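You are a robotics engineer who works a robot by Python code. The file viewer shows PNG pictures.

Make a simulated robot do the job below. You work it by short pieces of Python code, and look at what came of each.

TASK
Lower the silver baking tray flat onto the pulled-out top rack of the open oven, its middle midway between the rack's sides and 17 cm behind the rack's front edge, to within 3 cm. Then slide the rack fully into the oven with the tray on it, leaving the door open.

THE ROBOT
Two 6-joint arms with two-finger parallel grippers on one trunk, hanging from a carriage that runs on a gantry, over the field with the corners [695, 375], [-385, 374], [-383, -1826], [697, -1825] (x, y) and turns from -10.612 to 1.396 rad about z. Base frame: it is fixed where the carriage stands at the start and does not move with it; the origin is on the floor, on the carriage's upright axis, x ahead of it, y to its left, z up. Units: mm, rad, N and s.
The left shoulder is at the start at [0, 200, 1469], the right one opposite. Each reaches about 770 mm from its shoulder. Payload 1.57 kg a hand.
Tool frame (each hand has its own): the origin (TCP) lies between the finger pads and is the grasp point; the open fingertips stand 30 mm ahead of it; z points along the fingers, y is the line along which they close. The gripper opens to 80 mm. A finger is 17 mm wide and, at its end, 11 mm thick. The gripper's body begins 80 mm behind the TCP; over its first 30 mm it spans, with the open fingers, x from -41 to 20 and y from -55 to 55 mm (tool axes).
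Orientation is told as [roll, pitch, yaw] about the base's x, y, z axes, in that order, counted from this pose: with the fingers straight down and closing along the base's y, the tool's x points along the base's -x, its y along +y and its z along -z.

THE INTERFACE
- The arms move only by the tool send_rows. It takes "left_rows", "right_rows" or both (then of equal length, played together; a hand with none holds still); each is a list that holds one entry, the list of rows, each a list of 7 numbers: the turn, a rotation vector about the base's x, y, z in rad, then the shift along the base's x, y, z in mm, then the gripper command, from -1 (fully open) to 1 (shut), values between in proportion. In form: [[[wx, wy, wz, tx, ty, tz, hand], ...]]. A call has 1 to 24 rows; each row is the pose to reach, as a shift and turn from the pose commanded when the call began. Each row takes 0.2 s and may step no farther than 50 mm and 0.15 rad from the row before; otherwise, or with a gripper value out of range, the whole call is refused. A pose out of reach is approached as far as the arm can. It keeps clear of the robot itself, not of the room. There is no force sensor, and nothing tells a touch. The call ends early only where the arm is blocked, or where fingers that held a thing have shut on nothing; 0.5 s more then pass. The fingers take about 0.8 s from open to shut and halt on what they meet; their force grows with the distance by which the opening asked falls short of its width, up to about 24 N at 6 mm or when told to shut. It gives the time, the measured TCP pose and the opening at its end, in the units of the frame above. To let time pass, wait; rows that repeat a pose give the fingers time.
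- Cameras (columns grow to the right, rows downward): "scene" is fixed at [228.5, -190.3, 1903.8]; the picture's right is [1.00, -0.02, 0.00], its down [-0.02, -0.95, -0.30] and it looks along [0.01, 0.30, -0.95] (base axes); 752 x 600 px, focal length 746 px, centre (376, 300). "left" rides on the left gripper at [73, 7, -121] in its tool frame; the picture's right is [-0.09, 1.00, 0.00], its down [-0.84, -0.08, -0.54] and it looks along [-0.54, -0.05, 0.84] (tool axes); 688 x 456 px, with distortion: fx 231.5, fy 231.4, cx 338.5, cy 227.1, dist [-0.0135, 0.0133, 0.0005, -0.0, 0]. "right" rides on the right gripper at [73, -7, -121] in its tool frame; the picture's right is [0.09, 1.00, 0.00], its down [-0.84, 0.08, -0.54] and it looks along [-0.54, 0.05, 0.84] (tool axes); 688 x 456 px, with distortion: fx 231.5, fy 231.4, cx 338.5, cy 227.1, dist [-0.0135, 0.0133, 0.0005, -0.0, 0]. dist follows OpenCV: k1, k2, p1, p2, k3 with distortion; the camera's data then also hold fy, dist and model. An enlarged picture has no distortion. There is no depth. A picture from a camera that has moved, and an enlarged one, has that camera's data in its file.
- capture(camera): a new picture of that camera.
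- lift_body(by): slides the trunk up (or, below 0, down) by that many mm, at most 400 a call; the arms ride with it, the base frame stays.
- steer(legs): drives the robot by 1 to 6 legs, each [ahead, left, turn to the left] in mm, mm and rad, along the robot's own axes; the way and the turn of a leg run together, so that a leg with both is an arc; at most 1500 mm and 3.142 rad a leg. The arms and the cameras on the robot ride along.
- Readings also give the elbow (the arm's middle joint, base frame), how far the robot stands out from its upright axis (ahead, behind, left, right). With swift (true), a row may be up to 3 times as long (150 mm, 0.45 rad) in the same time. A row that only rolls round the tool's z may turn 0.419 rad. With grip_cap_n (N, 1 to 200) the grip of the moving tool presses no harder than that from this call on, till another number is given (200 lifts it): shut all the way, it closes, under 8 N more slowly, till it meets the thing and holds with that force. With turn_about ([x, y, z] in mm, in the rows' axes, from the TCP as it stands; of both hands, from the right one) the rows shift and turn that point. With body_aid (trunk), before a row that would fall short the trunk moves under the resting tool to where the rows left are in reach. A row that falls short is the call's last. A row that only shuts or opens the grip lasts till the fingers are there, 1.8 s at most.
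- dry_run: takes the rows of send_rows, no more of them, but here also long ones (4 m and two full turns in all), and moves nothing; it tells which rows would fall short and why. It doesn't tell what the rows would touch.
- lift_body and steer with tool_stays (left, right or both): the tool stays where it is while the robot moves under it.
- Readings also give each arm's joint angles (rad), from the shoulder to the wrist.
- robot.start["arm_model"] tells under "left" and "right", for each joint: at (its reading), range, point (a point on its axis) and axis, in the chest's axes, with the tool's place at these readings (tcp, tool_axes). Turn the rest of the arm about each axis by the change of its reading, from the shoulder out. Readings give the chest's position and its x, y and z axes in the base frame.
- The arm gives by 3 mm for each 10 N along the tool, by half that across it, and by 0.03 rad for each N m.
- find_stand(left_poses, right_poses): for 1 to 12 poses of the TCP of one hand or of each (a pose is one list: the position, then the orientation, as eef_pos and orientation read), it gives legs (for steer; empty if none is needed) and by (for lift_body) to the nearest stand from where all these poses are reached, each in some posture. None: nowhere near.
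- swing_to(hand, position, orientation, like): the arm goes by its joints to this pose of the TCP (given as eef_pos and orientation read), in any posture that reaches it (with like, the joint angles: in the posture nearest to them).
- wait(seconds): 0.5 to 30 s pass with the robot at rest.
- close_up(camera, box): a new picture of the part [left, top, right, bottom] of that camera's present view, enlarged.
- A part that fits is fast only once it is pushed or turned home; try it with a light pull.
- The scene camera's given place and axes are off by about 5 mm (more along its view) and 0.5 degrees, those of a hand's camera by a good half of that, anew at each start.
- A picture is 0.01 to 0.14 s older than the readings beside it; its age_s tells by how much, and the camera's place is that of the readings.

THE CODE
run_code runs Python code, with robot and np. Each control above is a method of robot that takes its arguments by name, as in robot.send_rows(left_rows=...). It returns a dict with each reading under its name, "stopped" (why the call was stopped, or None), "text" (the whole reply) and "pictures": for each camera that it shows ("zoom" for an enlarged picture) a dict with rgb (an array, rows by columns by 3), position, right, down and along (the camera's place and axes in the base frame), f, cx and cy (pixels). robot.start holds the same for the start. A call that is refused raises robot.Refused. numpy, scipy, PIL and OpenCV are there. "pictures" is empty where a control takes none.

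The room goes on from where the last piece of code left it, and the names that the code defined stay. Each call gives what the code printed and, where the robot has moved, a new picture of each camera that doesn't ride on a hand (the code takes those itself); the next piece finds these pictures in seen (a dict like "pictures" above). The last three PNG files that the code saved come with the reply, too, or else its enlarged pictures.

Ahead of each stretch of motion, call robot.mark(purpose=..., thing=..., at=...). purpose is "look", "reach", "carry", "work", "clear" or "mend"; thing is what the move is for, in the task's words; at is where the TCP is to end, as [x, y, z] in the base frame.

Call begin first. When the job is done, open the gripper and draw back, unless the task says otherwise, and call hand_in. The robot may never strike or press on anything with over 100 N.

Request:
begin()

```text
The code runs in /workdir/runs/start0.
clock: 0.0
left_eef_pos: [519.9, 199.2, 1089.6]
left_orientation: [0.0, -1.0, 0.001]
left_opening: 80.1
left_joint angles: [0.0, 0.206, 0.0, 1.642, 0.0, -0.848, 0.0]
left_elbow: [95.0, 201.7, 1177.8]
right_eef_pos: [520.6, -199.1, 1119.4]
right_orientation: [0.0, -1.005, 0.001]
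right_opening: 79.9
right_joint angles: [0.0, 0.225, 0.0, 1.742, 0.0, -0.96, 0.0]
right_elbow: [102.4, -200.1, 1182.0]
trunk travel left (down, up): [-548.0, 88.0]
robot x, y, heading: [-3.0, -2.2, -0.003]
stands out: [550.0, 94.0, 263.0, 263.0]
chest position: [0.2, -1.1, 1470.3]
chest axes: [[1.0, 0.0, 0.0], [0.0, 1.0, 0.0], [0.0, 0.0, 1.0]]
at 0 s; pictures: scene
```

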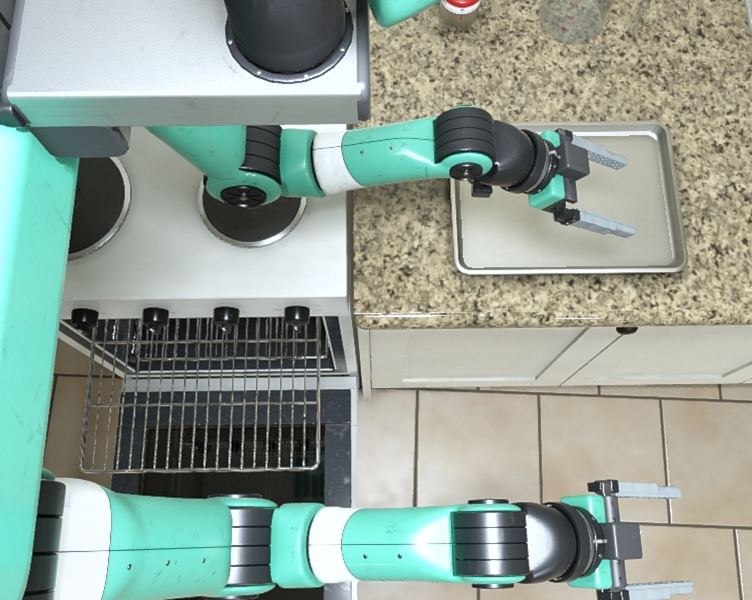

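```python
import json, cv2
from PIL import Image
s=robot.start
for k,v in s.items():
    if k not in ('pictures',): print(k, v)
P=s['pictures']['scene']
print({k:v for k,v in P.items() if k!='rgb'})
for c in ('left','right'):
    r=robot.capture(camera=c)
    p=r['pictures'][c]
    print({k:v for k,v in p.items() if k!='rgb'})
    Image.fromarray(p['rgb']).resize((1376,912)).save(c+'.png')
    globals()['p0_'+c]=p
```

```text
stopped None
text clock: 0.0
left_eef_pos: [519.9, 199.2, 1089.6]
left_orientation: [0.0, -1.0, 0.001]
left_opening: 80.1
left_joint angles: [0.0, 0.206, 0.0, 1.642, 0.0, -0.848, 0.0]
left_elbow: [95.0, 201.7, 1177.8]
right_eef_pos: [520.6, -199.1, 1119.4]
right_orientation: [0.0, -1.005, 0.001]
right_opening: 79.9
right_joint angles: [0.0, 0.225, 0.0, 1.742, 0.0, -0.96, 0.0]
right_elbow: [102.4, -200.1, 1182.0]
trunk travel left (down, up): [-548.0, 88.0]
robot x, y, heading: [-3.0, -2.2, -0.003]
stands out: [550.0, 94.0, 263.0, 263.0]
chest position: [0.2, -1.1, 1470.3]
chest axes: [[1.0, 0.0, 0.0], [0.0, 1.0, 0.0], [0.0, 0.0, 1.0]]
clock 0.0
left_eef_pos [519.9, 199.2, 1089.6]
left_orientation [0.0, -1.0, 0.001]
left_opening 80.1
left_joint angles [0.0, 0.206, 0.0, 1.642, 0.0, -0.848, 0.0]
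left_elbow [95.0, 201.7, 1177.8]
right_eef_pos [520.6, -199.1, 1119.4]
right_orientation [0.0, -1.005, 0.001]
right_opening 79.9
right_joint angles [0.0, 0.225, 0.0, 1.742, 0.0, -0.96, 0.0]
right_elbow [102.4, -200.1, 1182.0]
trunk travel left (down, up) [-548.0, 88.0]
robot x, y, heading [-3.0, -2.2, -0.003]
stands out [550.0, 94.0, 263.0, 263.0]
chest position [0.2, -1.1, 1470.3]
chest axes [[1.0, 0.0, 0.0], [0.0, 1.0, 0.0], [0.0, 0.0, 1.0]]
arm_model {'left': {'at': [0.0, 0.20682, 0.0, 1.64148, -0.00017, -0.8484, 0.0], 'range': [[-1.8675, 1.8675], [-1.15192, 2.16421], [0.0, 0.0], [0.03491, 2.56563], [-2.86234, 2.86234], [-0.95993, 2.00713], [-3.00197, 3.00197]], 'point': [[0.0, 199.6, 95.2], [0.0, 199.6, 0.0], [18.7, 199.6, -88.9], [94.9, 199.6, -289.6], [176.4, 199.6, -301.1], [330.2, 199.6, -257.3], [389.1, 199.6, -295.1]], 'axis': [[0.0, 0.0, 1.0], [0.0, -1.0, 0.0], [0.0, 0.0, 0.0], [0.0, -1.0, 0.0], [-0.9617, 0.0, -0.2739], [0.0, -1.0, -0.0001], [-0.8414, 0.0, 0.5404]], 'slides': [False, False, False, False, False, False, False], 'tcp': [519.5, 199.6, -378.9], 'tool_axes': [[-0.5404, 0.0, -0.8414], [0.0, 1.0, 0.0001], [0.8414, 0.0, -0.5404]]}, 'right': {'at': [0.0, 0.22445, 0.0, 1.74131, 0.00017, -0.95993, -0.00017], 'range': [[-1.8675, 1.8675], [-1.15192, 2.16421], [0.0, 0.0], [0.03491, 2.56563], [-2.86234, 2.86234], [-0.95993, 2.00713], [-3.00197, 3.00197]], 'point': [[0.0, -199.6, 95.2], [0.0, -199.6, 0.0], [20.2, -199.6, -88.6], [100.0, -199.6, -287.8], [182.3, -199.6, -289.8], [329.8, -199.6, -228.2], [389.0, -199.6, -265.7]], 'axis': [[0.0, 0.0, -1.0], [-0.0001, -1.0, 0.0], [0.0, 0.0, 0.0], [-0.0001, -1.0, 0.0], [0.923, -0.0001, 0.3847], [0.0, -1.0, -0.0001], [0.8446, 0.0001, -0.5355]], 'slides': [False, False, False, False, False, False, False], 'tcp': [519.9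, -199.6, -348.7], 'tool_axes': [[-0.5355, -0.0001, -0.8446], [-0.0001, 1.0, -0.0001], [0.8446, 0.0001, -0.5355]]}}
{'position': array([ 228.5, -190.3, 1903.8]), 'right': array([ 0.9999, -0.0171,  0.    ]), 'down': array([-0.0163, -0.953 , -0.3024]), 'along': array([ 0.0052,  0.3023, -0.9532]), 'f': 746.1, 'cx': 376.0, 'cy': 300.0, 'age_s': 0.127}
{'position': array([ 377.4,  205.3, 1093.8]), 'right': array([0.0494, 0.9957, 0.0775]), 'down': array([-0.0022, -0.0775,  0.997 ]), 'along': array([ 0.9988, -0.0493, -0.0017]), 'f': 231.5, 'cx': 338.5, 'cy': 227.1, 'fy': 231.4, 'dist': array([-0.0135,  0.0133,  0.0005, -0.    ,  0.    ]), 'model': 'radial', 'age_s': 0.033}
{'position': array([ 378. , -205.7, 1122.8]), 'right': array([-0.0495,  0.9957, -0.0779]), 'down': array([-0.009 ,  0.0776,  0.9969]), 'along': array([0.9987, 0.05  , 0.0051]), 'f': 231.5, 'cx': 338.5, 'cy': 227.1, 'fy': 231.4, 'dist': array([-0.0135,  0.0133,  0.0005, -0.    ,  0.    ]), 'model': 'radial', 'age_s': 0.046}
at 0 s; pictures: left.png, right.png
```

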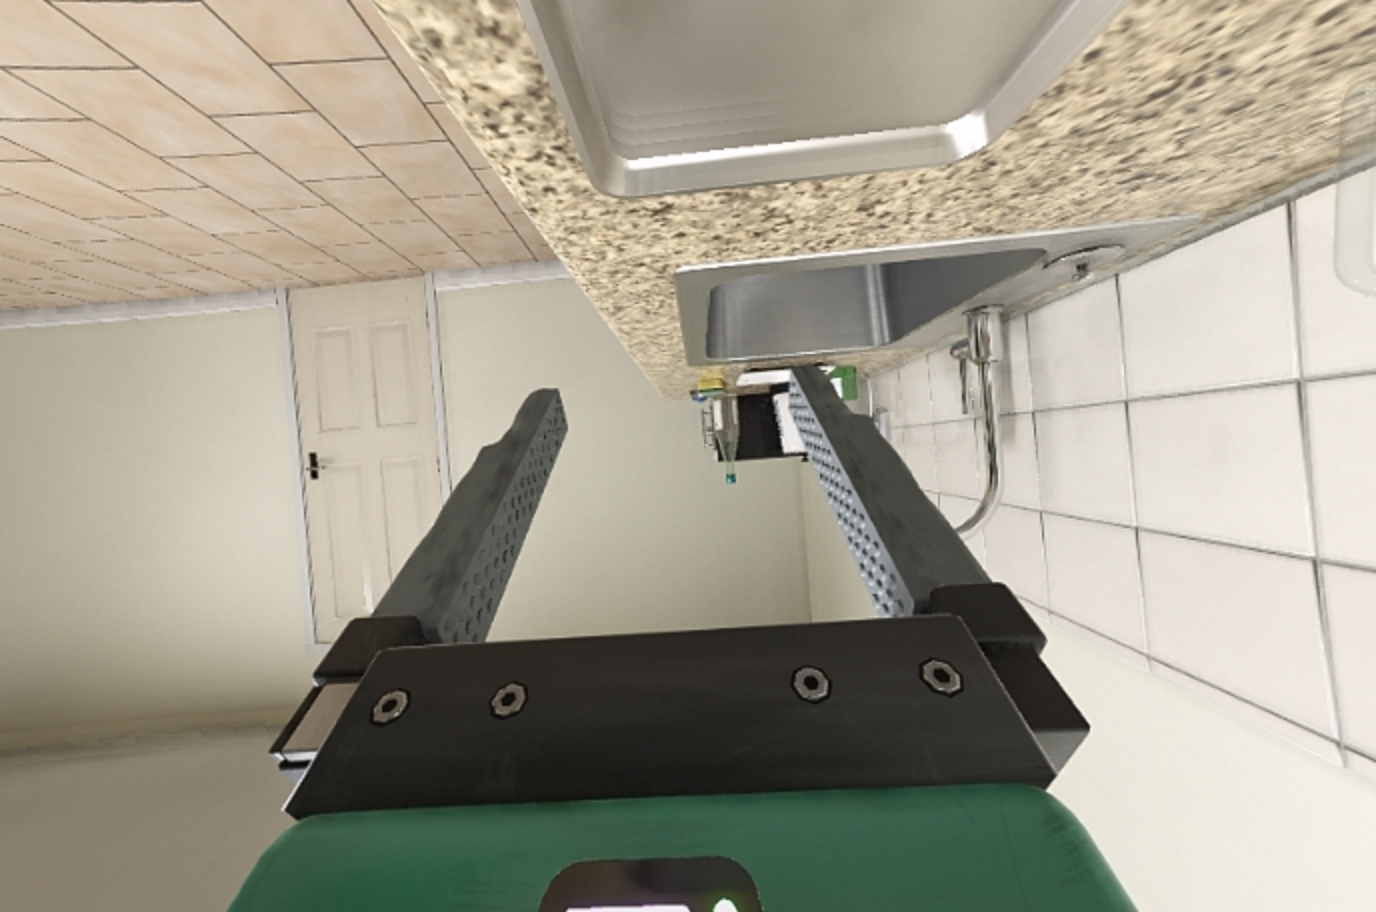

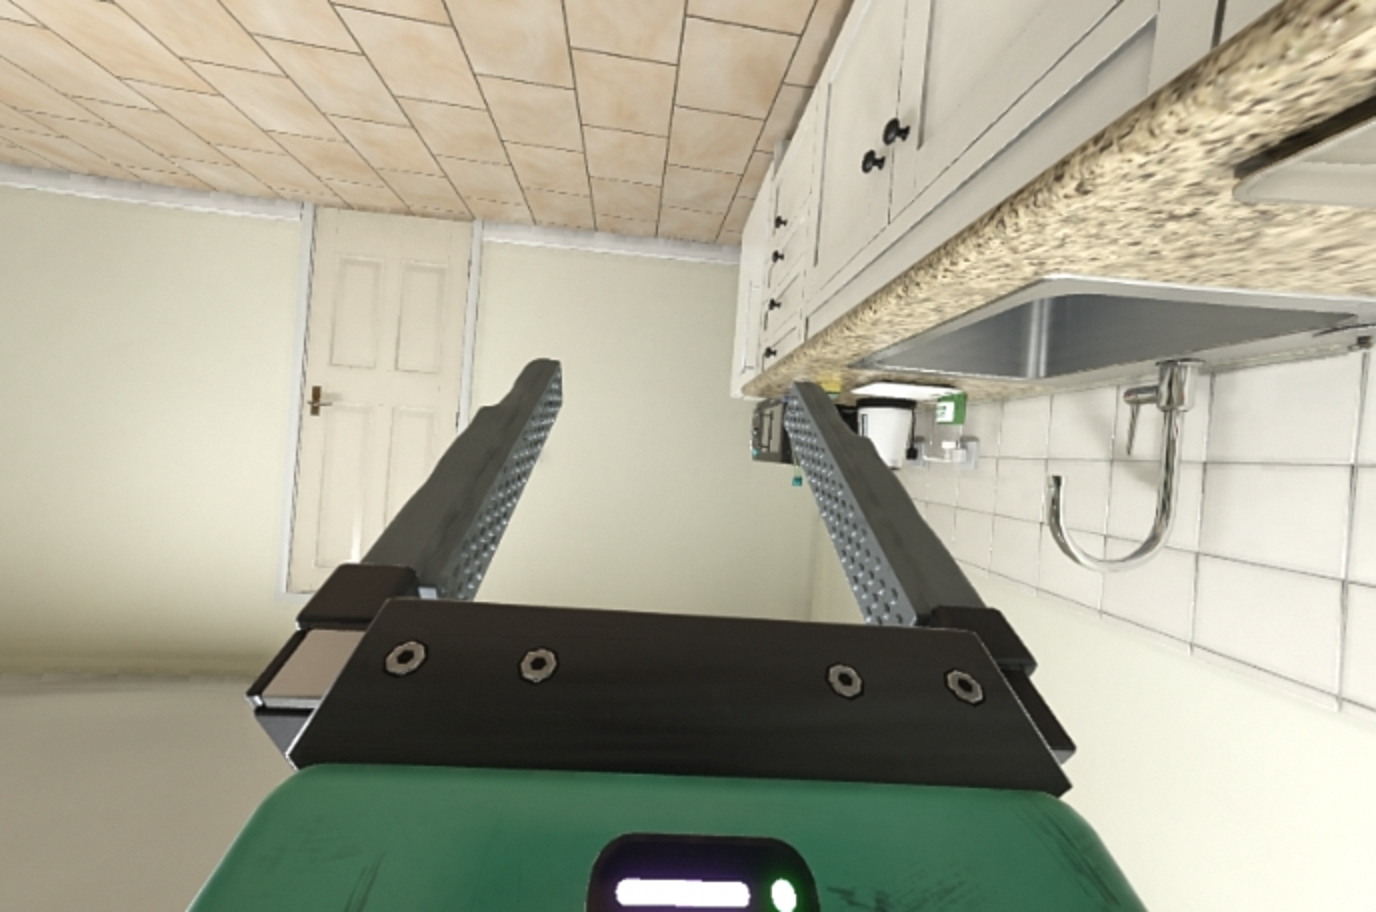

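```python
def zoom(cam,box,name):
    r=robot.close_up(camera=cam,box=box)
    p=r['pictures']['zoom']
    Image.fromarray(p['rgb']).save(name+'.png')
    print(name,p['rgb'].shape,{k:v for k,v in p.items() if k!='rgb'})
    return p
z_tray=zoom('scene',[430,90,710,310],'z_tray')
z_rack=zoom('scene',[50,270,380,520],'z_rack')
Image.fromarray(P['rgb']).resize((1504,1200),Image.LANCZOS).save('scene.png')
```

```text
z_tray (600, 752, 3) {'position': array([ 228.5, -190.3, 1903.8]), 'right': array([ 0.9999, -0.0171,  0.    ]), 'down': array([-0.0163, -0.953 , -0.3024]), 'along': array([ 0.0052,  0.3023, -0.9532]), 'f': 2003.9, 'cx': -145.0, 'cy': 568.6, 'age_s': 0.127}
z_rack (600, 752, 3) {'position': array([ 228.5, -190.3, 1903.8]), 'right': array([ 0.9999, -0.0171,  0.    ]), 'down': array([-0.0163, -0.953 , -0.3024]), 'along': array([ 0.0052,  0.3023, -0.9532]), 'f': 1700.3, 'cx': 742.9, 'cy': 83.5, 'age_s': 0.127}
at 0 s; pictures: z_tray.png, z_rack.png, scene.png
```

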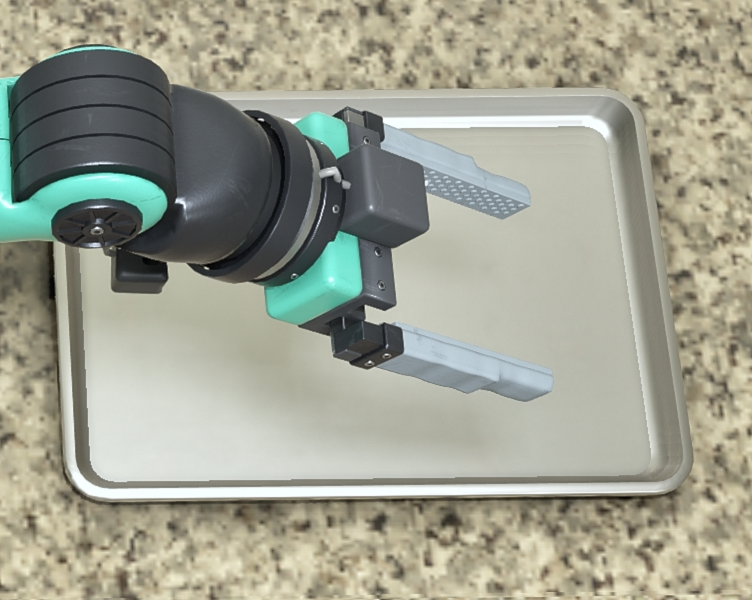

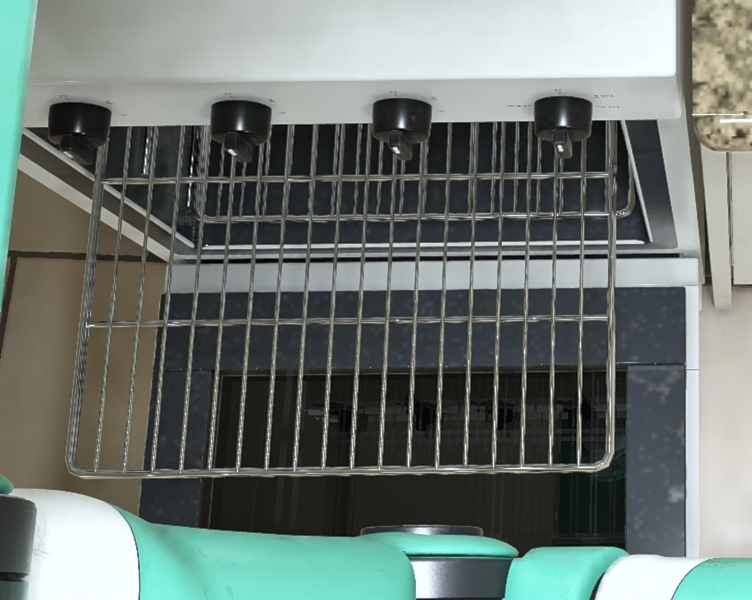

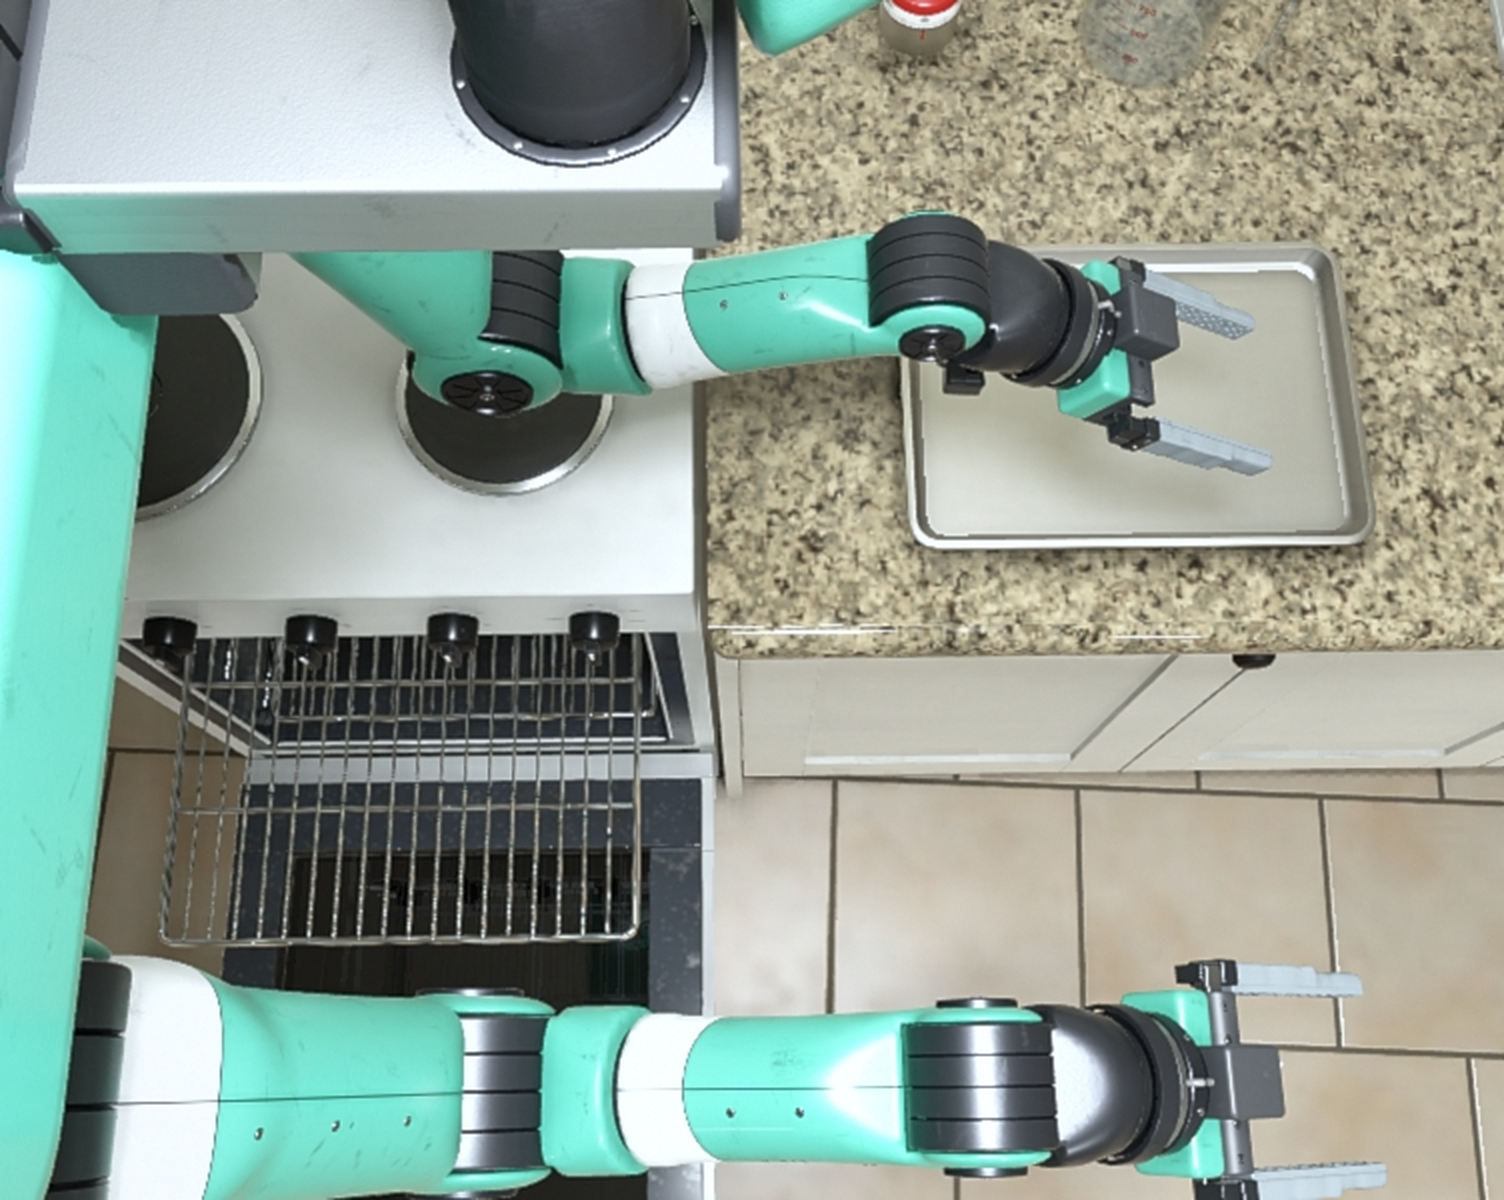

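```python
zl=zoom('left',[240,0,580,130],'zl')
zr=zoom('right',[560,20,688,140],'zr')
def ray(p,u,v):
    if 'dist' in p and p.get('dist') is not None:
        K=np.array([[p['f'],0,p['cx']],[0,p.get('fy',p['f']),p['cy']],[0,0,1]])
        x,y=cv2.undistortPoints(np.array([[[u,v]]],float),K,np.array(p['dist'],float))[0,0]
    else:
        x,y=(u-p['cx'])/p['f'],(v-p['cy'])/p['f']
    d=np.array(p['right'])*x+np.array(p['down'])*y+np.array(p['along'])
    return np.array(p['position'],float),d/np.linalg.norm(d)
def onz(p,u,v,z):
    o,d=ray(p,u,v); return o+d*(z-o[2])/d[2]
def onax(p,u,v,ax,val):
    o,d=ray(p,u,v); return o+d*(val-o[ax])/d[ax]
def proj(p,X):
    X=np.array(X,float)-p['position']
    x=X@p['right']/(X@p['along']); y=X@p['down']/(X@p['along'])
    if 'dist' in p and p.get('dist') is not None:
        k1,k2,p1,p2,k3=p['dist']; r2=x*x+y*y; f=1+k1*r2+k2*r2*r2
        x,y=x*f+2*p1*x*y+p2*(r2+2*x*x), y*f+p1*(r2+2*y*y)+2*p2*x*y
    return np.array([x*p['f']+p['cx'],y*p.get('fy',p['f'])+p['cy']])
def tri(*rs):
    A=np.zeros((3,3));b=np.zeros(3)
    for o,d in rs:
        M=np.eye(3)-np.outer(d,d);A+=M;b+=M@o
    X=np.linalg.solve(A,b)
    return X,[round(float(np.linalg.norm(np.cross(X-o,d))),1) for o,d in rs]
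np.set_printoptions(precision=3,suppress=True)
print(tri(ray(z_tray,686,484),ray(p0_left,607/2,195/2)))
print(tri(ray(z_tray,686,484),ray(p0_right,1235/2,190/2)))
print(tri(ray(z_tray,630,95),ray(p0_left,975/2,158/2)))
```

```text
zl (452, 688, 3) {'position': array([ 377.4,  205.3, 1093.8]), 'right': array([0.0494, 0.9957, 0.0775]), 'down': array([-0.0022, -0.0775,  0.997 ]), 'along': array([ 0.9988, -0.0493, -0.0017]), 'f': 469.2, 'cx': 200.2, 'cy': 468.1, 'age_s': 0.033}
zr (452, 688, 3) {'position': array([ 378. , -205.7, 1122.8]), 'right': array([-0.0495,  0.9957, -0.0779]), 'down': array([-0.009 ,  0.0776,  0.9969]), 'along': array([0.9987, 0.05  , 0.0051]), 'f': 870.2, 'cx': -633.2, 'cy': 769.0, 'age_s': 0.046}
(array([666.033, 159.06 , 926.356]), [0.7, 0.7])
(array([667.299, 158.927, 923.816]), [0.6, 0.6])
(array([666.518, 385.801, 928.045]), [0.3, 0.3])
at 0 s; pictures: zl.png, zr.png
```

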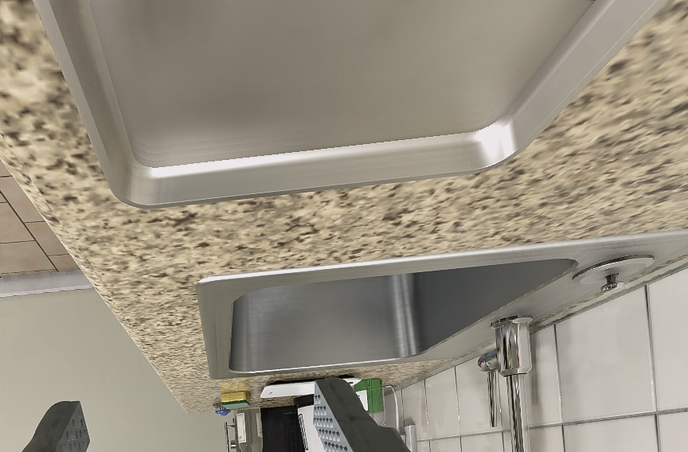

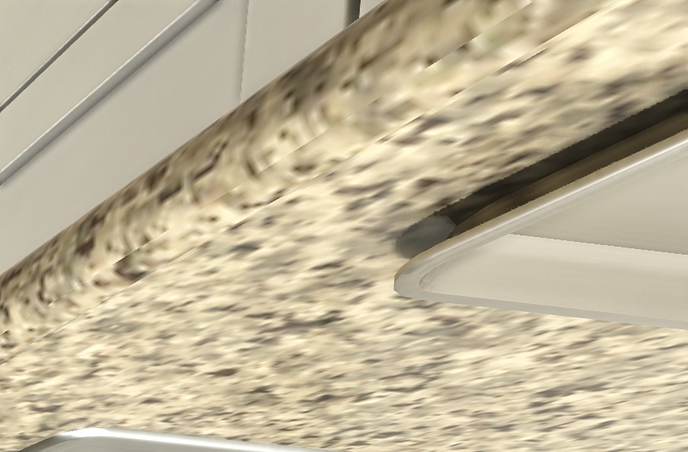

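```python
for n,uv in dict(front_l=(100,500),front_r=(660,494),right_f=(692,460),right_b=(641,120),back_r=(600,88),back_l=(220,91),left_f=(63,460),left_b=(53,260)).items():
    print(n,onz(z_tray,*uv,926))
print('floor inner')
for n,uv in dict(front_l=(120,482),front_r=(630,476),right_f=(650,450),right_b=(609,150),back_r=(580,127),left_f=(89,450),left_b=(80,260)).items():
    print(n,onz(z_tray,*uv,902))
print('left cam')
for uv in [(160,207),(480,170),(107,180),(40,10),(540,135),(660,10)]:
    print(uv,onz(zl,*uv,926))
for uv in [(160,166),(470,132),(130,130),(95,15),(520,95),(585,10)]:
    print(uv,onz(zl,*uv,902))
print('rack')
for z in (600,650,700,750):
    print(z,[onz(z_rack,*uv,z) for uv in [(68,474),(611,469),(100,181),(613,174),(86,325),(611,317)]])
print('stove top front', onz(z_rack,30,82,900),onz(z_rack,675,76,900),'counter front',onz(P,500,325,885))
za=zoom('scene',[620,210,710,285],'za')
zb=zoom('scene',[250,285,380,400],'zb')
zc=zoom('scene',[50,285,180,400],'zc')
```

```text
front_l [361.253 154.872 926.   ]
front_r [651.495 153.205 926.   ]
right_f [670.766 171.679 926.   ]
right_b [671.346 371.681 926.   ]
back_r [651.349 392.048 926.   ]
back_l [440.69  393.764 926.   ]
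left_f [343.178 177.281 926.   ]
left_b [343.368 292.19  926.   ]
floor inner
front_l [375.694 173.306 902.   ]
front_r [647.321 172.058 902.   ]
right_f [659.993 186.639 902.   ]
right_b [661.661 366.795 902.   ]
back_r [647.217 381.615 902.   ]
left_f [360.165 191.767 902.   ]
left_b [361.074 303.778 902.   ]
left cam
(160, 207) [674.113 178.041 926.   ]
(480, 170) [670.781 374.466 926.   ]
(107, 180) [641.479 152.104 926.   ]
(40, 10) [542.269 152.761 926.   ]
(540, 135) [643.501 391.961 926.   ]
(660, 10) [573.228 392.313 926.   ]
(160, 166) [671.17  180.314 902.   ]
(470, 132) [671.332 370.658 902.   ]
(130, 130) [637.685 167.967 902.   ]
(95, 15) [570.759 166.68  902.   ]
(520, 95) [644.853 383.991 902.   ]
(585, 10) [596.534 382.667 902.   ]
rack
600 [array([-275.647,  -75.281,  600.   ]), array([131.442, -78.573, 600.   ]), array([-273.663,  151.076,  600.   ]), array([131.574, 149.852, 600.   ]), array([-273.335,   36.847,  600.   ]), array([130.714,  36.128, 600.   ])]
650 [array([-256.313,  -79.692,  650.   ]), array([135.164, -82.858, 650.   ]), array([-254.405,  137.984,  650.   ]), array([135.291, 136.807, 650.   ]), array([-254.09 ,   28.136,  650.   ]), array([134.464,  27.445, 650.   ])]
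700 [array([-236.98 ,  -84.103,  700.   ]), array([138.886, -87.143, 700.   ]), array([-235.147,  124.893,  700.   ]), array([139.009, 123.763, 700.   ]), array([-234.845,   19.425,  700.   ]), array([138.214,  18.761, 700.   ])]
750 [array([-217.646,  -88.514,  750.   ]), array([142.608, -91.427, 750.   ]), array([-215.89 ,  111.801,  750.   ]), array([142.726, 110.718, 750.   ]), array([-215.599,   10.714,  750.   ]), array([141.964,  10.078, 750.   ])]
stove top front [-207.623  136.575  900.   ] [191.951 133.647 900.   ] counter front [409.171  92.629 885.   ]
za (600, 752, 3) {'position': array([ 228.5, -190.3, 1903.8]), 'right': array([ 1.   , -0.017,  0.   ]), 'down': array([-0.016, -0.953, -0.302]), 'along': array([ 0.005,  0.302, -0.953]), 'f': 5969.0, 'cx': -1936.0, 'cy': 720.0, 'age_s': 0.127}
zb (600, 752, 3) {'position': array([ 228.5, -190.3, 1903.8]), 'right': array([ 1.   , -0.017,  0.   ]), 'down': array([-0.016, -0.953, -0.302]), 'along': array([ 0.005,  0.302, -0.953]), 'f': 3892.8, 'cx': 694.3, 'cy': 78.3, 'age_s': 0.127}
zc (600, 752, 3) {'position': array([ 228.5, -190.3, 1903.8]), 'right': array([ 1.   , -0.017,  0.   ]), 'down': array([-0.016, -0.953, -0.302]), 'along': array([ 0.005,  0.302, -0.953]), 'f': 3892.8, 'cx': 1737.7, 'cy': 78.3, 'age_s': 0.127}
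at 0 s; pictures: za.png, zb.png, zc.png
```

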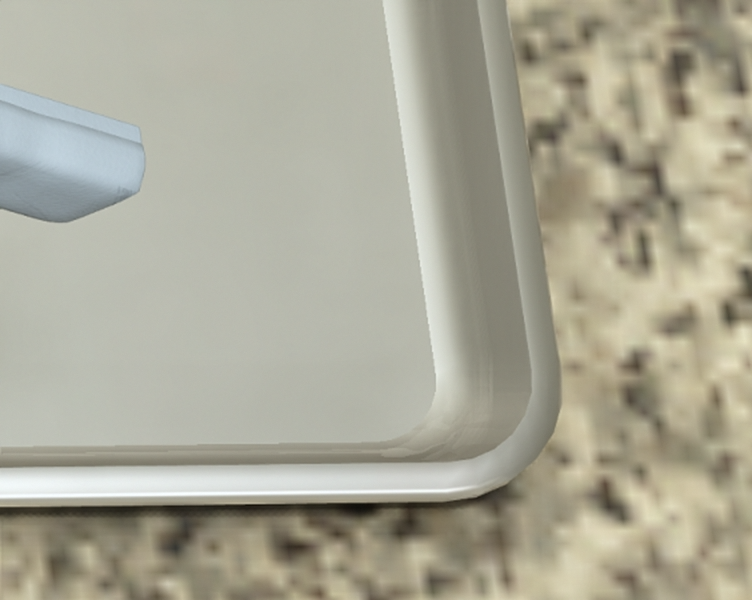

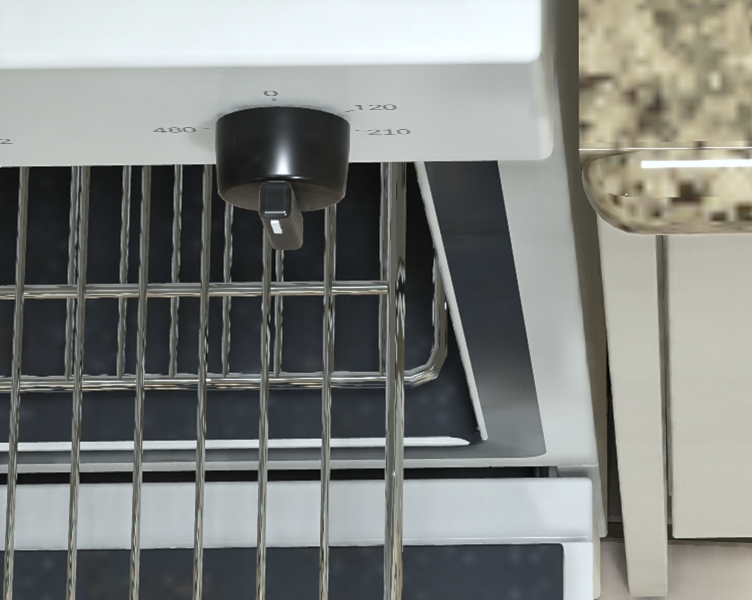

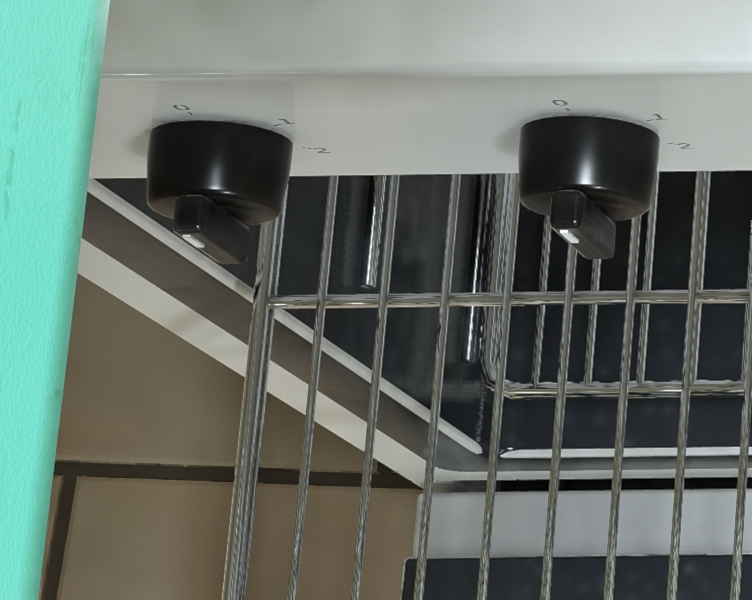

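```python
from scipy.spatial.transform import Rotation as Rot
from scipy.optimize import least_squares
def projN(p,X):
    X=np.asarray(X,float)-p['position']
    zc=X@p['along']; x=X@p['right']/zc; y=X@p['down']/zc
    if p.get('dist') is not None:
        k1,k2,p1,p2,k3=p['dist']; r2=x*x+y*y; f=1+k1*r2+k2*r2*r2
        x,y=x*f+2*p1*x*y+p2*(r2+2*x*x), y*f+p1*(r2+2*y*y)+2*p2*x*y
    return np.stack([x*p['f']+p['cx'],y*p.get('fy',p['f'])+p['cy']],-1)
def ortho(p,x0,x1,y0,y1,z,s=1.0):
    xs=np.arange(x0,x1,s);ys=np.arange(y1,y0,-s)
    X,Y=np.meshgrid(xs,ys);uv=projN(p,np.stack([X,Y,np.full_like(X,z)],-1)).astype(np.float32)
    return cv2.remap(p['rgb'],uv[...,0],uv[...,1],cv2.INTER_CUBIC)
zs=zoom('scene',[560,0,752,340],'tmp')
def g(a): 
    a=cv2.cvtColor(a,cv2.COLOR_RGB2GRAY).astype(np.float32); return cv2.GaussianBlur(a,(0,0),2)-cv2.GaussianBlur(a,(0,0),10)
for reg in [(600,740,410,480),(580,750,112,145),(700,760,150,400)]:
    for z in (895,900,905,910,915,920):
        A=g(ortho(p0_left,*reg,z)); m=14
        B=g(ortho(zs,reg[0]-m,reg[1]+m,reg[2]-m,reg[3]+m,z))
        r=cv2.matchTemplate(B,A,cv2.TM_CCOEFF_NORMED); _,mx,_,loc=cv2.minMaxLoc(r)
        print(reg,z,round(mx,2),loc[0]-m,-(loc[1]-m))
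print('knobs')
for uv in [(80,103),(241,101),(403,99),(563,97)]:
    print(onax(z_rack,*uv,1,131))
print('panel bottom',onax(zb,400,161,1,131),onax(zb,552,150,1,133))
for y in (155,165,175):
    print(y,'cavity',onax(zb,485,440,1,y),onax(zb,420,163,1,y),onax(zc,480,452,1,y),onax(zc,92,185,1,y))
```

```text
tmp (600, 752, 3) {'position': array([ 228.5, -190.3, 1903.8]), 'right': array([ 1.   , -0.017,  0.   ]), 'down': array([-0.016, -0.953, -0.302]), 'along': array([ 0.005,  0.302, -0.953]), 'f': 1316.7, 'cx': 88.5, 'cy': 529.4, 'age_s': 0.127}
(600, 740, 410, 480) 895 0.44 -14 -5
(600, 740, 410, 480) 900 0.51 -9 -2
(600, 740, 410, 480) 905 0.64 -4 1
(600, 740, 410, 480) 910 0.73 1 4
(600, 740, 410, 480) 915 0.79 8 7
(600, 740, 410, 480) 920 0.75 14 11
(580, 750, 112, 145) 895 0.54 -14 13
(580, 750, 112, 145) 900 0.86 -12 9
(580, 750, 112, 145) 905 0.95 -7 6
(580, 750, 112, 145) 910 0.92 -1 2
(580, 750, 112, 145) 915 0.79 4 -2
(580, 750, 112, 145) 920 0.51 9 -6
(700, 760, 150, 400) 895 0.18 3 9
(700, 760, 150, 400) 900 0.54 -13 4
(700, 760, 150, 400) 905 0.76 -6 3
(700, 760, 150, 400) 910 0.87 1 3
(700, 760, 150, 400) 915 0.74 8 2
(700, 760, 150, 400) 920 0.3 14 2
knobs
[-186.357  131.     872.461]
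[-84.79  131.    871.118]
[ 17.746 131.    869.736]
[119.367 131.    868.419]
panel bottom [148.285 131.    815.638] [192.642 133.    817.603]
155 cavity [147.954 155.    325.377] [148.38  155.    731.778] [-281.322  155.     336.056] [-280.736  155.     732.336]
165 cavity [145.621 165.    279.666] [146.06  165.    697.836] [-296.087  165.     290.654] [-295.483  165.     698.41 ]
175 cavity [143.289 175.    233.954] [143.739 175.    663.894] [-310.851  175.     245.252] [-310.231  175.     664.484]
at 0 s; pictures: tmp.png
```

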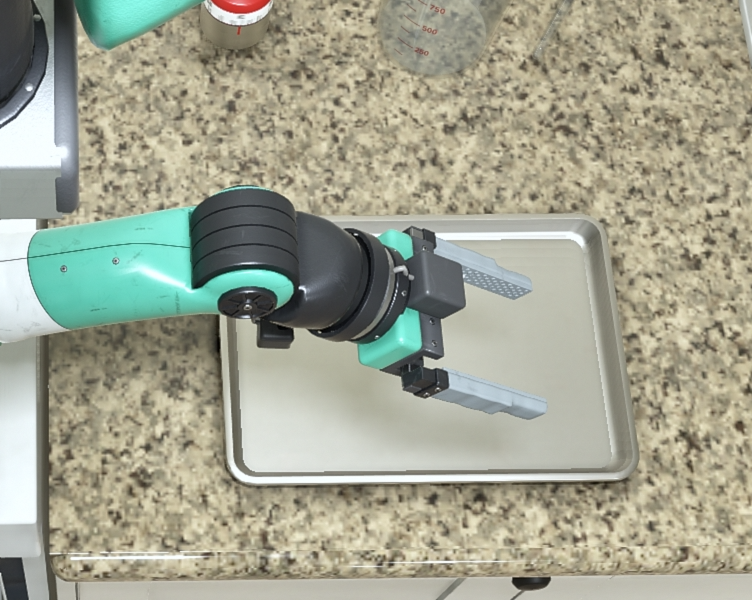

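```python
AM=robot.start['arm_model']
R0=np.diag([-1.,1,-1])
def ori2R(o): return Rot.from_euler('xyz',o).as_matrix()@R0
def R2ori(R): return Rot.from_matrix(R@R0).as_euler('xyz')
def fk(h,q):
    m=AM[h];R=np.eye(3);t=np.zeros(3);pts=[]
    for i in range(7):
        a=np.array(m['axis'][i]);p=np.array(m['point'][i]);pts.append(R@p+t)
        if np.linalg.norm(a)<.5: continue
        Ri=Rot.from_rotvec(a/np.linalg.norm(a)*(q[i]-m['at'][i])).as_matrix()
        t=t+R@(p-Ri@p);R=R@Ri
    return R@np.array(m['tcp'])+t, R@np.array(m['tool_axes']).T, pts
def ik(h,pos,R,stand,q0=None):
    c=np.array(stand[:3],float);Rc=Rot.from_euler('z',stand[3]).as_matrix()
    p=Rc.T@(np.array(pos)-c);Rt=Rc.T@R
    idx=[0,1,3,4,5,6];rg=np.array(AM[h]['range'])[idx]
    q=np.array(q0 if q0 is not None else [0,.5,0,.9,0,-.7,0],float)
    def f(x):
        qq=q.copy();qq[idx]=x;pp,RR,_=fk(h,qq)
        return np.r_[pp-p,200*Rot.from_matrix(RR@Rt.T).as_rotvec()]
    s=least_squares(f,np.clip(q[idx],rg[:,0]+1e-4,rg[:,1]-1e-4),bounds=(rg[:,0],rg[:,1]))
    q[idx]=s.x;pts=fk(h,q)[2]
    return q,round(float(np.linalg.norm(s.fun)),1),Rc@pts[3]+c,Rc@pts[5]+c
def graspR(h,pitch,tilt,yaw=0):
    sg=-1 if h=='left' else 1
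    a=np.radians(tilt);p=np.radians(pitch)
    wd=np.array([-sg*np.sin(a),0,-np.cos(a)])
    z=np.cos(p)*wd+np.sin(p)*np.array([0,1,0.])
    y=np.array([-np.cos(a),0,sg*np.sin(a)])
    return Rot.from_euler('z',yaw).as_matrix()@np.stack([np.cross(y,z),y,z],1)
for sy in (-180,-210,-240,-270):
  for dz in (0,70):
    for h,x in (('left',349),('right',665)):
        R=graspR(h,30,12);pos=np.array([x,273,919+dz])-30*R[:,2]
        print(sy,dz,h,*ik(h,pos,R,[507,sy,1470,1.38]))
```

```text
-180 0 left [ 0.211  0.044  0.     1.48   0.229 -0.96  -0.036] 10.7 [ 310.066  -95.543 1168.834] [ 305.284  137.7   1124.291]
-180 0 right [-0.169  0.346  0.     1.105  0.24  -0.935 -0.057] 0.0 [ 705.896  -83.849 1196.388] [ 710.909  145.442 1135.065]
-180 70 left [ 0.191 -0.06   0.     1.743  0.2   -0.96   0.024] 44.7 [ 311.018 -126.907 1165.629] [ 310.949  110.503 1158.868]
-180 70 right [-0.182  0.244  0.     1.392  0.216 -0.96   0.001] 37.1 [ 703.874 -112.371 1184.165] [ 705.908  124.339 1166.149]
-210 0 left [ 0.212  0.158  0.     1.348  0.232 -0.96  -0.042] 7.2 [ 309.307  -91.471 1176.125] [ 304.366  140.993 1127.696]
-210 0 right [-0.171  0.485  0.     0.871  0.257 -0.843 -0.085] 0.0 [ 706.413  -77.064 1217.714] [ 710.909  145.443 1135.065]
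-210 70 left [ 0.194  0.053  0.     1.62   0.206 -0.96   0.017] 43.2 [ 310.844 -122.769 1169.274] [ 309.991  114.555 1159.994]
-210 70 right [-0.179  0.39   0.     1.202  0.224 -0.96  -0.014] 29.6 [ 704.751 -101.808 1202.611] [ 707.631  133.883 1174.296]
-240 0 left [ 0.213  0.281  0.     1.2    0.235 -0.96  -0.05 ] 1.2 [ 308.427  -86.186 1188.184] [ 303.255  144.952 1133.799]
-240 0 right [-0.172  0.711  0.     0.435  0.322 -0.641 -0.172] 0.0 [ 707.142  -54.887 1262.399] [ 710.906  145.443 1135.066]
-240 70 left [ 0.198  0.175  0.     1.477  0.212 -0.96   0.007] 39.8 [ 310.437 -116.631 1177.492] [ 308.816  120.445 1163.288]
-240 70 right [-0.175  0.561  0.     0.967  0.233 -0.96  -0.034] 17.4 [ 706.036  -88.474 1231.347] [ 709.819  144.898 1187.953]
-270 0 left [ 0.212  0.408  0.     1.004  0.246 -0.897 -0.068] 0.0 [ 307.851  -81.329 1205.203] [ 303.081  145.519 1135.01 ]
-270 0 right [-0.181  0.812  0.     0.251  0.346 -0.521 -0.199] 19.6 [ 705.313  -65.13  1285.855] [ 707.156  123.997 1142.371]
-270 70 left [ 0.201  0.31   0.     1.307  0.22  -0.96  -0.005] 34.0 [ 309.748 -107.84  1191.755] [ 307.326  128.602 1169.43 ]
-270 70 right [-0.173  0.711  0.     0.757  0.234 -0.951 -0.047] 0.0 [ 706.872  -84.904 1262.376] [ 710.91   145.442 1205.065]
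at 0 s; pictures: none, as the robot has not moved
```

```python
for pit in (40,45):
 for sy in (-220,-240,-260):
  for dz in (0,55):
    for h,x in (('left',349),('right',665)):
        R=graspR(h,pit,12);pos=np.array([x,273,920+dz])-30*R[:,2]
        print(pit,sy,dz,h,*ik(h,pos,R,[507,sy,1470,1.38]))
print('jar',onz(P,460,20,910),'jug',onz(P,572,42,910))
```

```text
40 -220 0 left [ 0.2    0.094  0.     1.361  0.242 -0.761 -0.048] 0.0 [ 310.463 -120.566 1171.535] [ 308.381  109.107 1111.075]
40 -220 0 right [-0.184  0.399  0.     0.912  0.285 -0.622 -0.104] 0.0 [ 704.03  -109.5   1203.881] [ 705.605  109.024 1111.117]
40 -220 55 left [ 0.197  0.059  0.     1.619  0.199 -0.96   0.019] 4.2 [ 310.681 -131.053 1169.561] [ 309.097  106.307 1161.365]
40 -220 55 right [-0.184  0.335  0.     1.254  0.212 -0.893 -0.004] 0.0 [ 703.912 -126.605 1195.042] [ 705.608  109.023 1166.116]
40 -240 0 left [ 0.199  0.166  0.     1.266  0.247 -0.739 -0.055] 0.0 [ 310.317 -119.123 1176.776] [ 308.381  109.107 1111.076]
40 -240 0 right [-0.184  0.51   0.     0.716  0.323 -0.541 -0.149] 0.0 [ 704.167 -100.901 1221.977] [ 705.604  109.024 1111.118]
40 -240 55 left [ 0.198  0.131  0.     1.537  0.201 -0.96   0.016] 2.2 [ 310.484 -129.513 1174.03 ] [ 308.726  107.759 1163.62 ]
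40 -240 55 right [-0.184  0.416  0.     1.125  0.221 -0.845 -0.017] 0.0 [ 704.01  -124.916 1206.488] [ 705.607  109.023 1166.116]
40 -260 0 left [ 0.199  0.243  0.     1.157  0.255 -0.708 -0.066] 0.0 [ 310.183 -116.922 1183.991] [ 308.381  109.107 1111.076]
40 -260 0 right [-0.185  0.738  0.     0.251  0.538 -0.324 -0.383] 0.4 [ 704.375  -69.382 1268.436] [ 705.508  108.634 1111.37 ]
40 -260 55 left [ 0.199  0.204  0.     1.448  0.203 -0.954  0.011] 0.0 [ 310.271 -127.973 1180.164] [ 308.379  109.107 1166.075]
40 -260 55 right [-0.184  0.506  0.     0.972  0.234 -0.783 -0.036] 0.0 [ 704.108 -121.876 1221.283] [ 705.607  109.023 1166.116]
45 -220 0 left [ 0.189  0.051  0.     1.349  0.254 -0.619 -0.058] 0.0 [ 311.108 -133.368 1169.177] [ 311.505   92.706 1096.376]
45 -220 0 right [-0.192  0.351  0.     0.923  0.311 -0.498 -0.125] 0.0 [ 702.774 -122.373 1197.1  ] [ 702.479   92.619 1096.411]
45 -220 55 left [ 0.189  0.015  0.     1.629  0.194 -0.856  0.022] 0.0 [ 311.088 -144.245 1167.614] [ 311.503   92.706 1151.376]
45 -220 55 right [-0.192  0.28   0.     1.276  0.211 -0.771 -0.002] 0.0 [ 702.807 -141.909 1188.245] [ 702.482   92.618 1151.409]
45 -240 0 left [ 0.189  0.123  0.     1.259  0.261 -0.601 -0.066] 0.0 [ 311.137 -131.95  1173.442] [ 311.505   92.706 1096.376]
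45 -240 0 right [-0.192  0.457  0.     0.741  0.361 -0.426 -0.181] 0.0 [ 702.743 -114.17  1213.024] [ 702.477   92.62  1096.412]
45 -240 55 left [ 0.189  0.082  0.     1.548  0.197 -0.843  0.019] 0.0 [ 311.117 -144.001 1170.846] [ 311.503   92.706 1151.376]
45 -240 55 right [-0.192  0.359  0.     1.154  0.221 -0.729 -0.016] 0.0 [ 702.786 -140.122 1198.23 ] [ 702.481   92.618 1151.41 ]
45 -260 0 left [ 0.189  0.198  0.     1.156  0.272 -0.574 -0.08 ] 0.0 [ 311.164 -129.745 1179.594] [ 311.506   92.706 1096.377]
45 -260 0 right [-0.192  0.628  0.     0.41   0.553 -0.282 -0.385] 0.0 [ 702.687  -92.856 1244.6  ] [ 702.472   92.622 1096.415]
45 -260 55 left [ 0.189  0.151  0.     1.459  0.2   -0.823  0.013] 0.0 [ 311.142 -143.567 1175.553] [ 311.504   92.706 1151.376]
45 -260 55 right [-0.192  0.446  0.     1.012  0.236 -0.675 -0.036] 0.0 [ 702.766 -137.144 1211.153] [ 702.481   92.619 1151.41 ]
jar [375.125 588.467 910.   ] jug [548.797 544.37  910.   ]
at 0 s; pictures: none, as the robot has not moved
```

```python
def leg_to(cur,tgt):
    th=tgt[2]-cur[2];D=np.array(tgt[:2],float)-np.array(cur[:2])
    a=-(cur[2]+th/2);k=1 if abs(th)<1e-6 else 2*np.sin(th/2)/th
    v=np.array([[np.cos(a),-np.sin(a)],[np.sin(a),np.cos(a)]])@D/k
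    return [float(v[0]),float(v[1]),float(th)]
leg=leg_to([0,0,0],[507,-230,1.38]);print(leg)
c=np.zeros(2);ym=[]
for i in range(100):
    h=leg[2]*(i+.5)/100;Rz=np.array([[np.cos(h),-np.sin(h)],[np.sin(h),np.cos(h)]]);c=c+Rz@np.array(leg[:2])/100
    ym.append((c+Rz@np.array([550,255]))[1])
print('max y of left hand',max(ym))
assert max(ym)<450
robot.mark(purpose='reach',thing='silver baking tray',at=[345,253,942])
r=robot.steer(legs=[leg]);print(r['text'])
def snap(tag=''):
    out={}
    for c in ('left','right'):
        rr=robot.capture(camera=c);p=rr['pictures'][c];out[c]=p
        Image.fromarray(p['rgb']).resize((1376,912),Image.LANCZOS).save(c+tag+'.png')
    out['r']=rr
    return out
S1=snap()
```

```text
[265.1636814343293, -542.1152992700113, 1.38]
max y of left hand 361.6720460367517
clock: 3.9
left_eef_pos: [414.9, 318.3, 1090.1]
left_orientation: [0.0, -1.0, 1.36]
left_opening: 80.1
left_joint angles: [0.0, 0.206, 0.0, 1.641, 0.0, -0.848, 0.0]
left_elbow: [323.8, -95.7, 1179.8]
right_eef_pos: [805.8, 236.0, 1120.6]
right_orientation: [0.0, -1.005, 1.36]
right_opening: 79.9
right_joint angles: [0.0, 0.225, 0.0, 1.742, 0.0, -0.96, 0.0]
right_elbow: [717.8, -175.1, 1179.2]
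trunk travel left (down, up): [-548.0, 88.0]
robot x, y, heading: [503.0, -227.2, 1.362]
stands out: [550.0, 94.0, 263.0, 263.0]
chest position: [501.6, -231.9, 1468.0]
chest axes: [[0.2094, 0.9778, 0.0], [-0.9778, 0.2094, 0.0], [0.0, 0.0, 1.0]]
cut short: leg 1
at 4 s; pictures: scene, left.png, right.png
```

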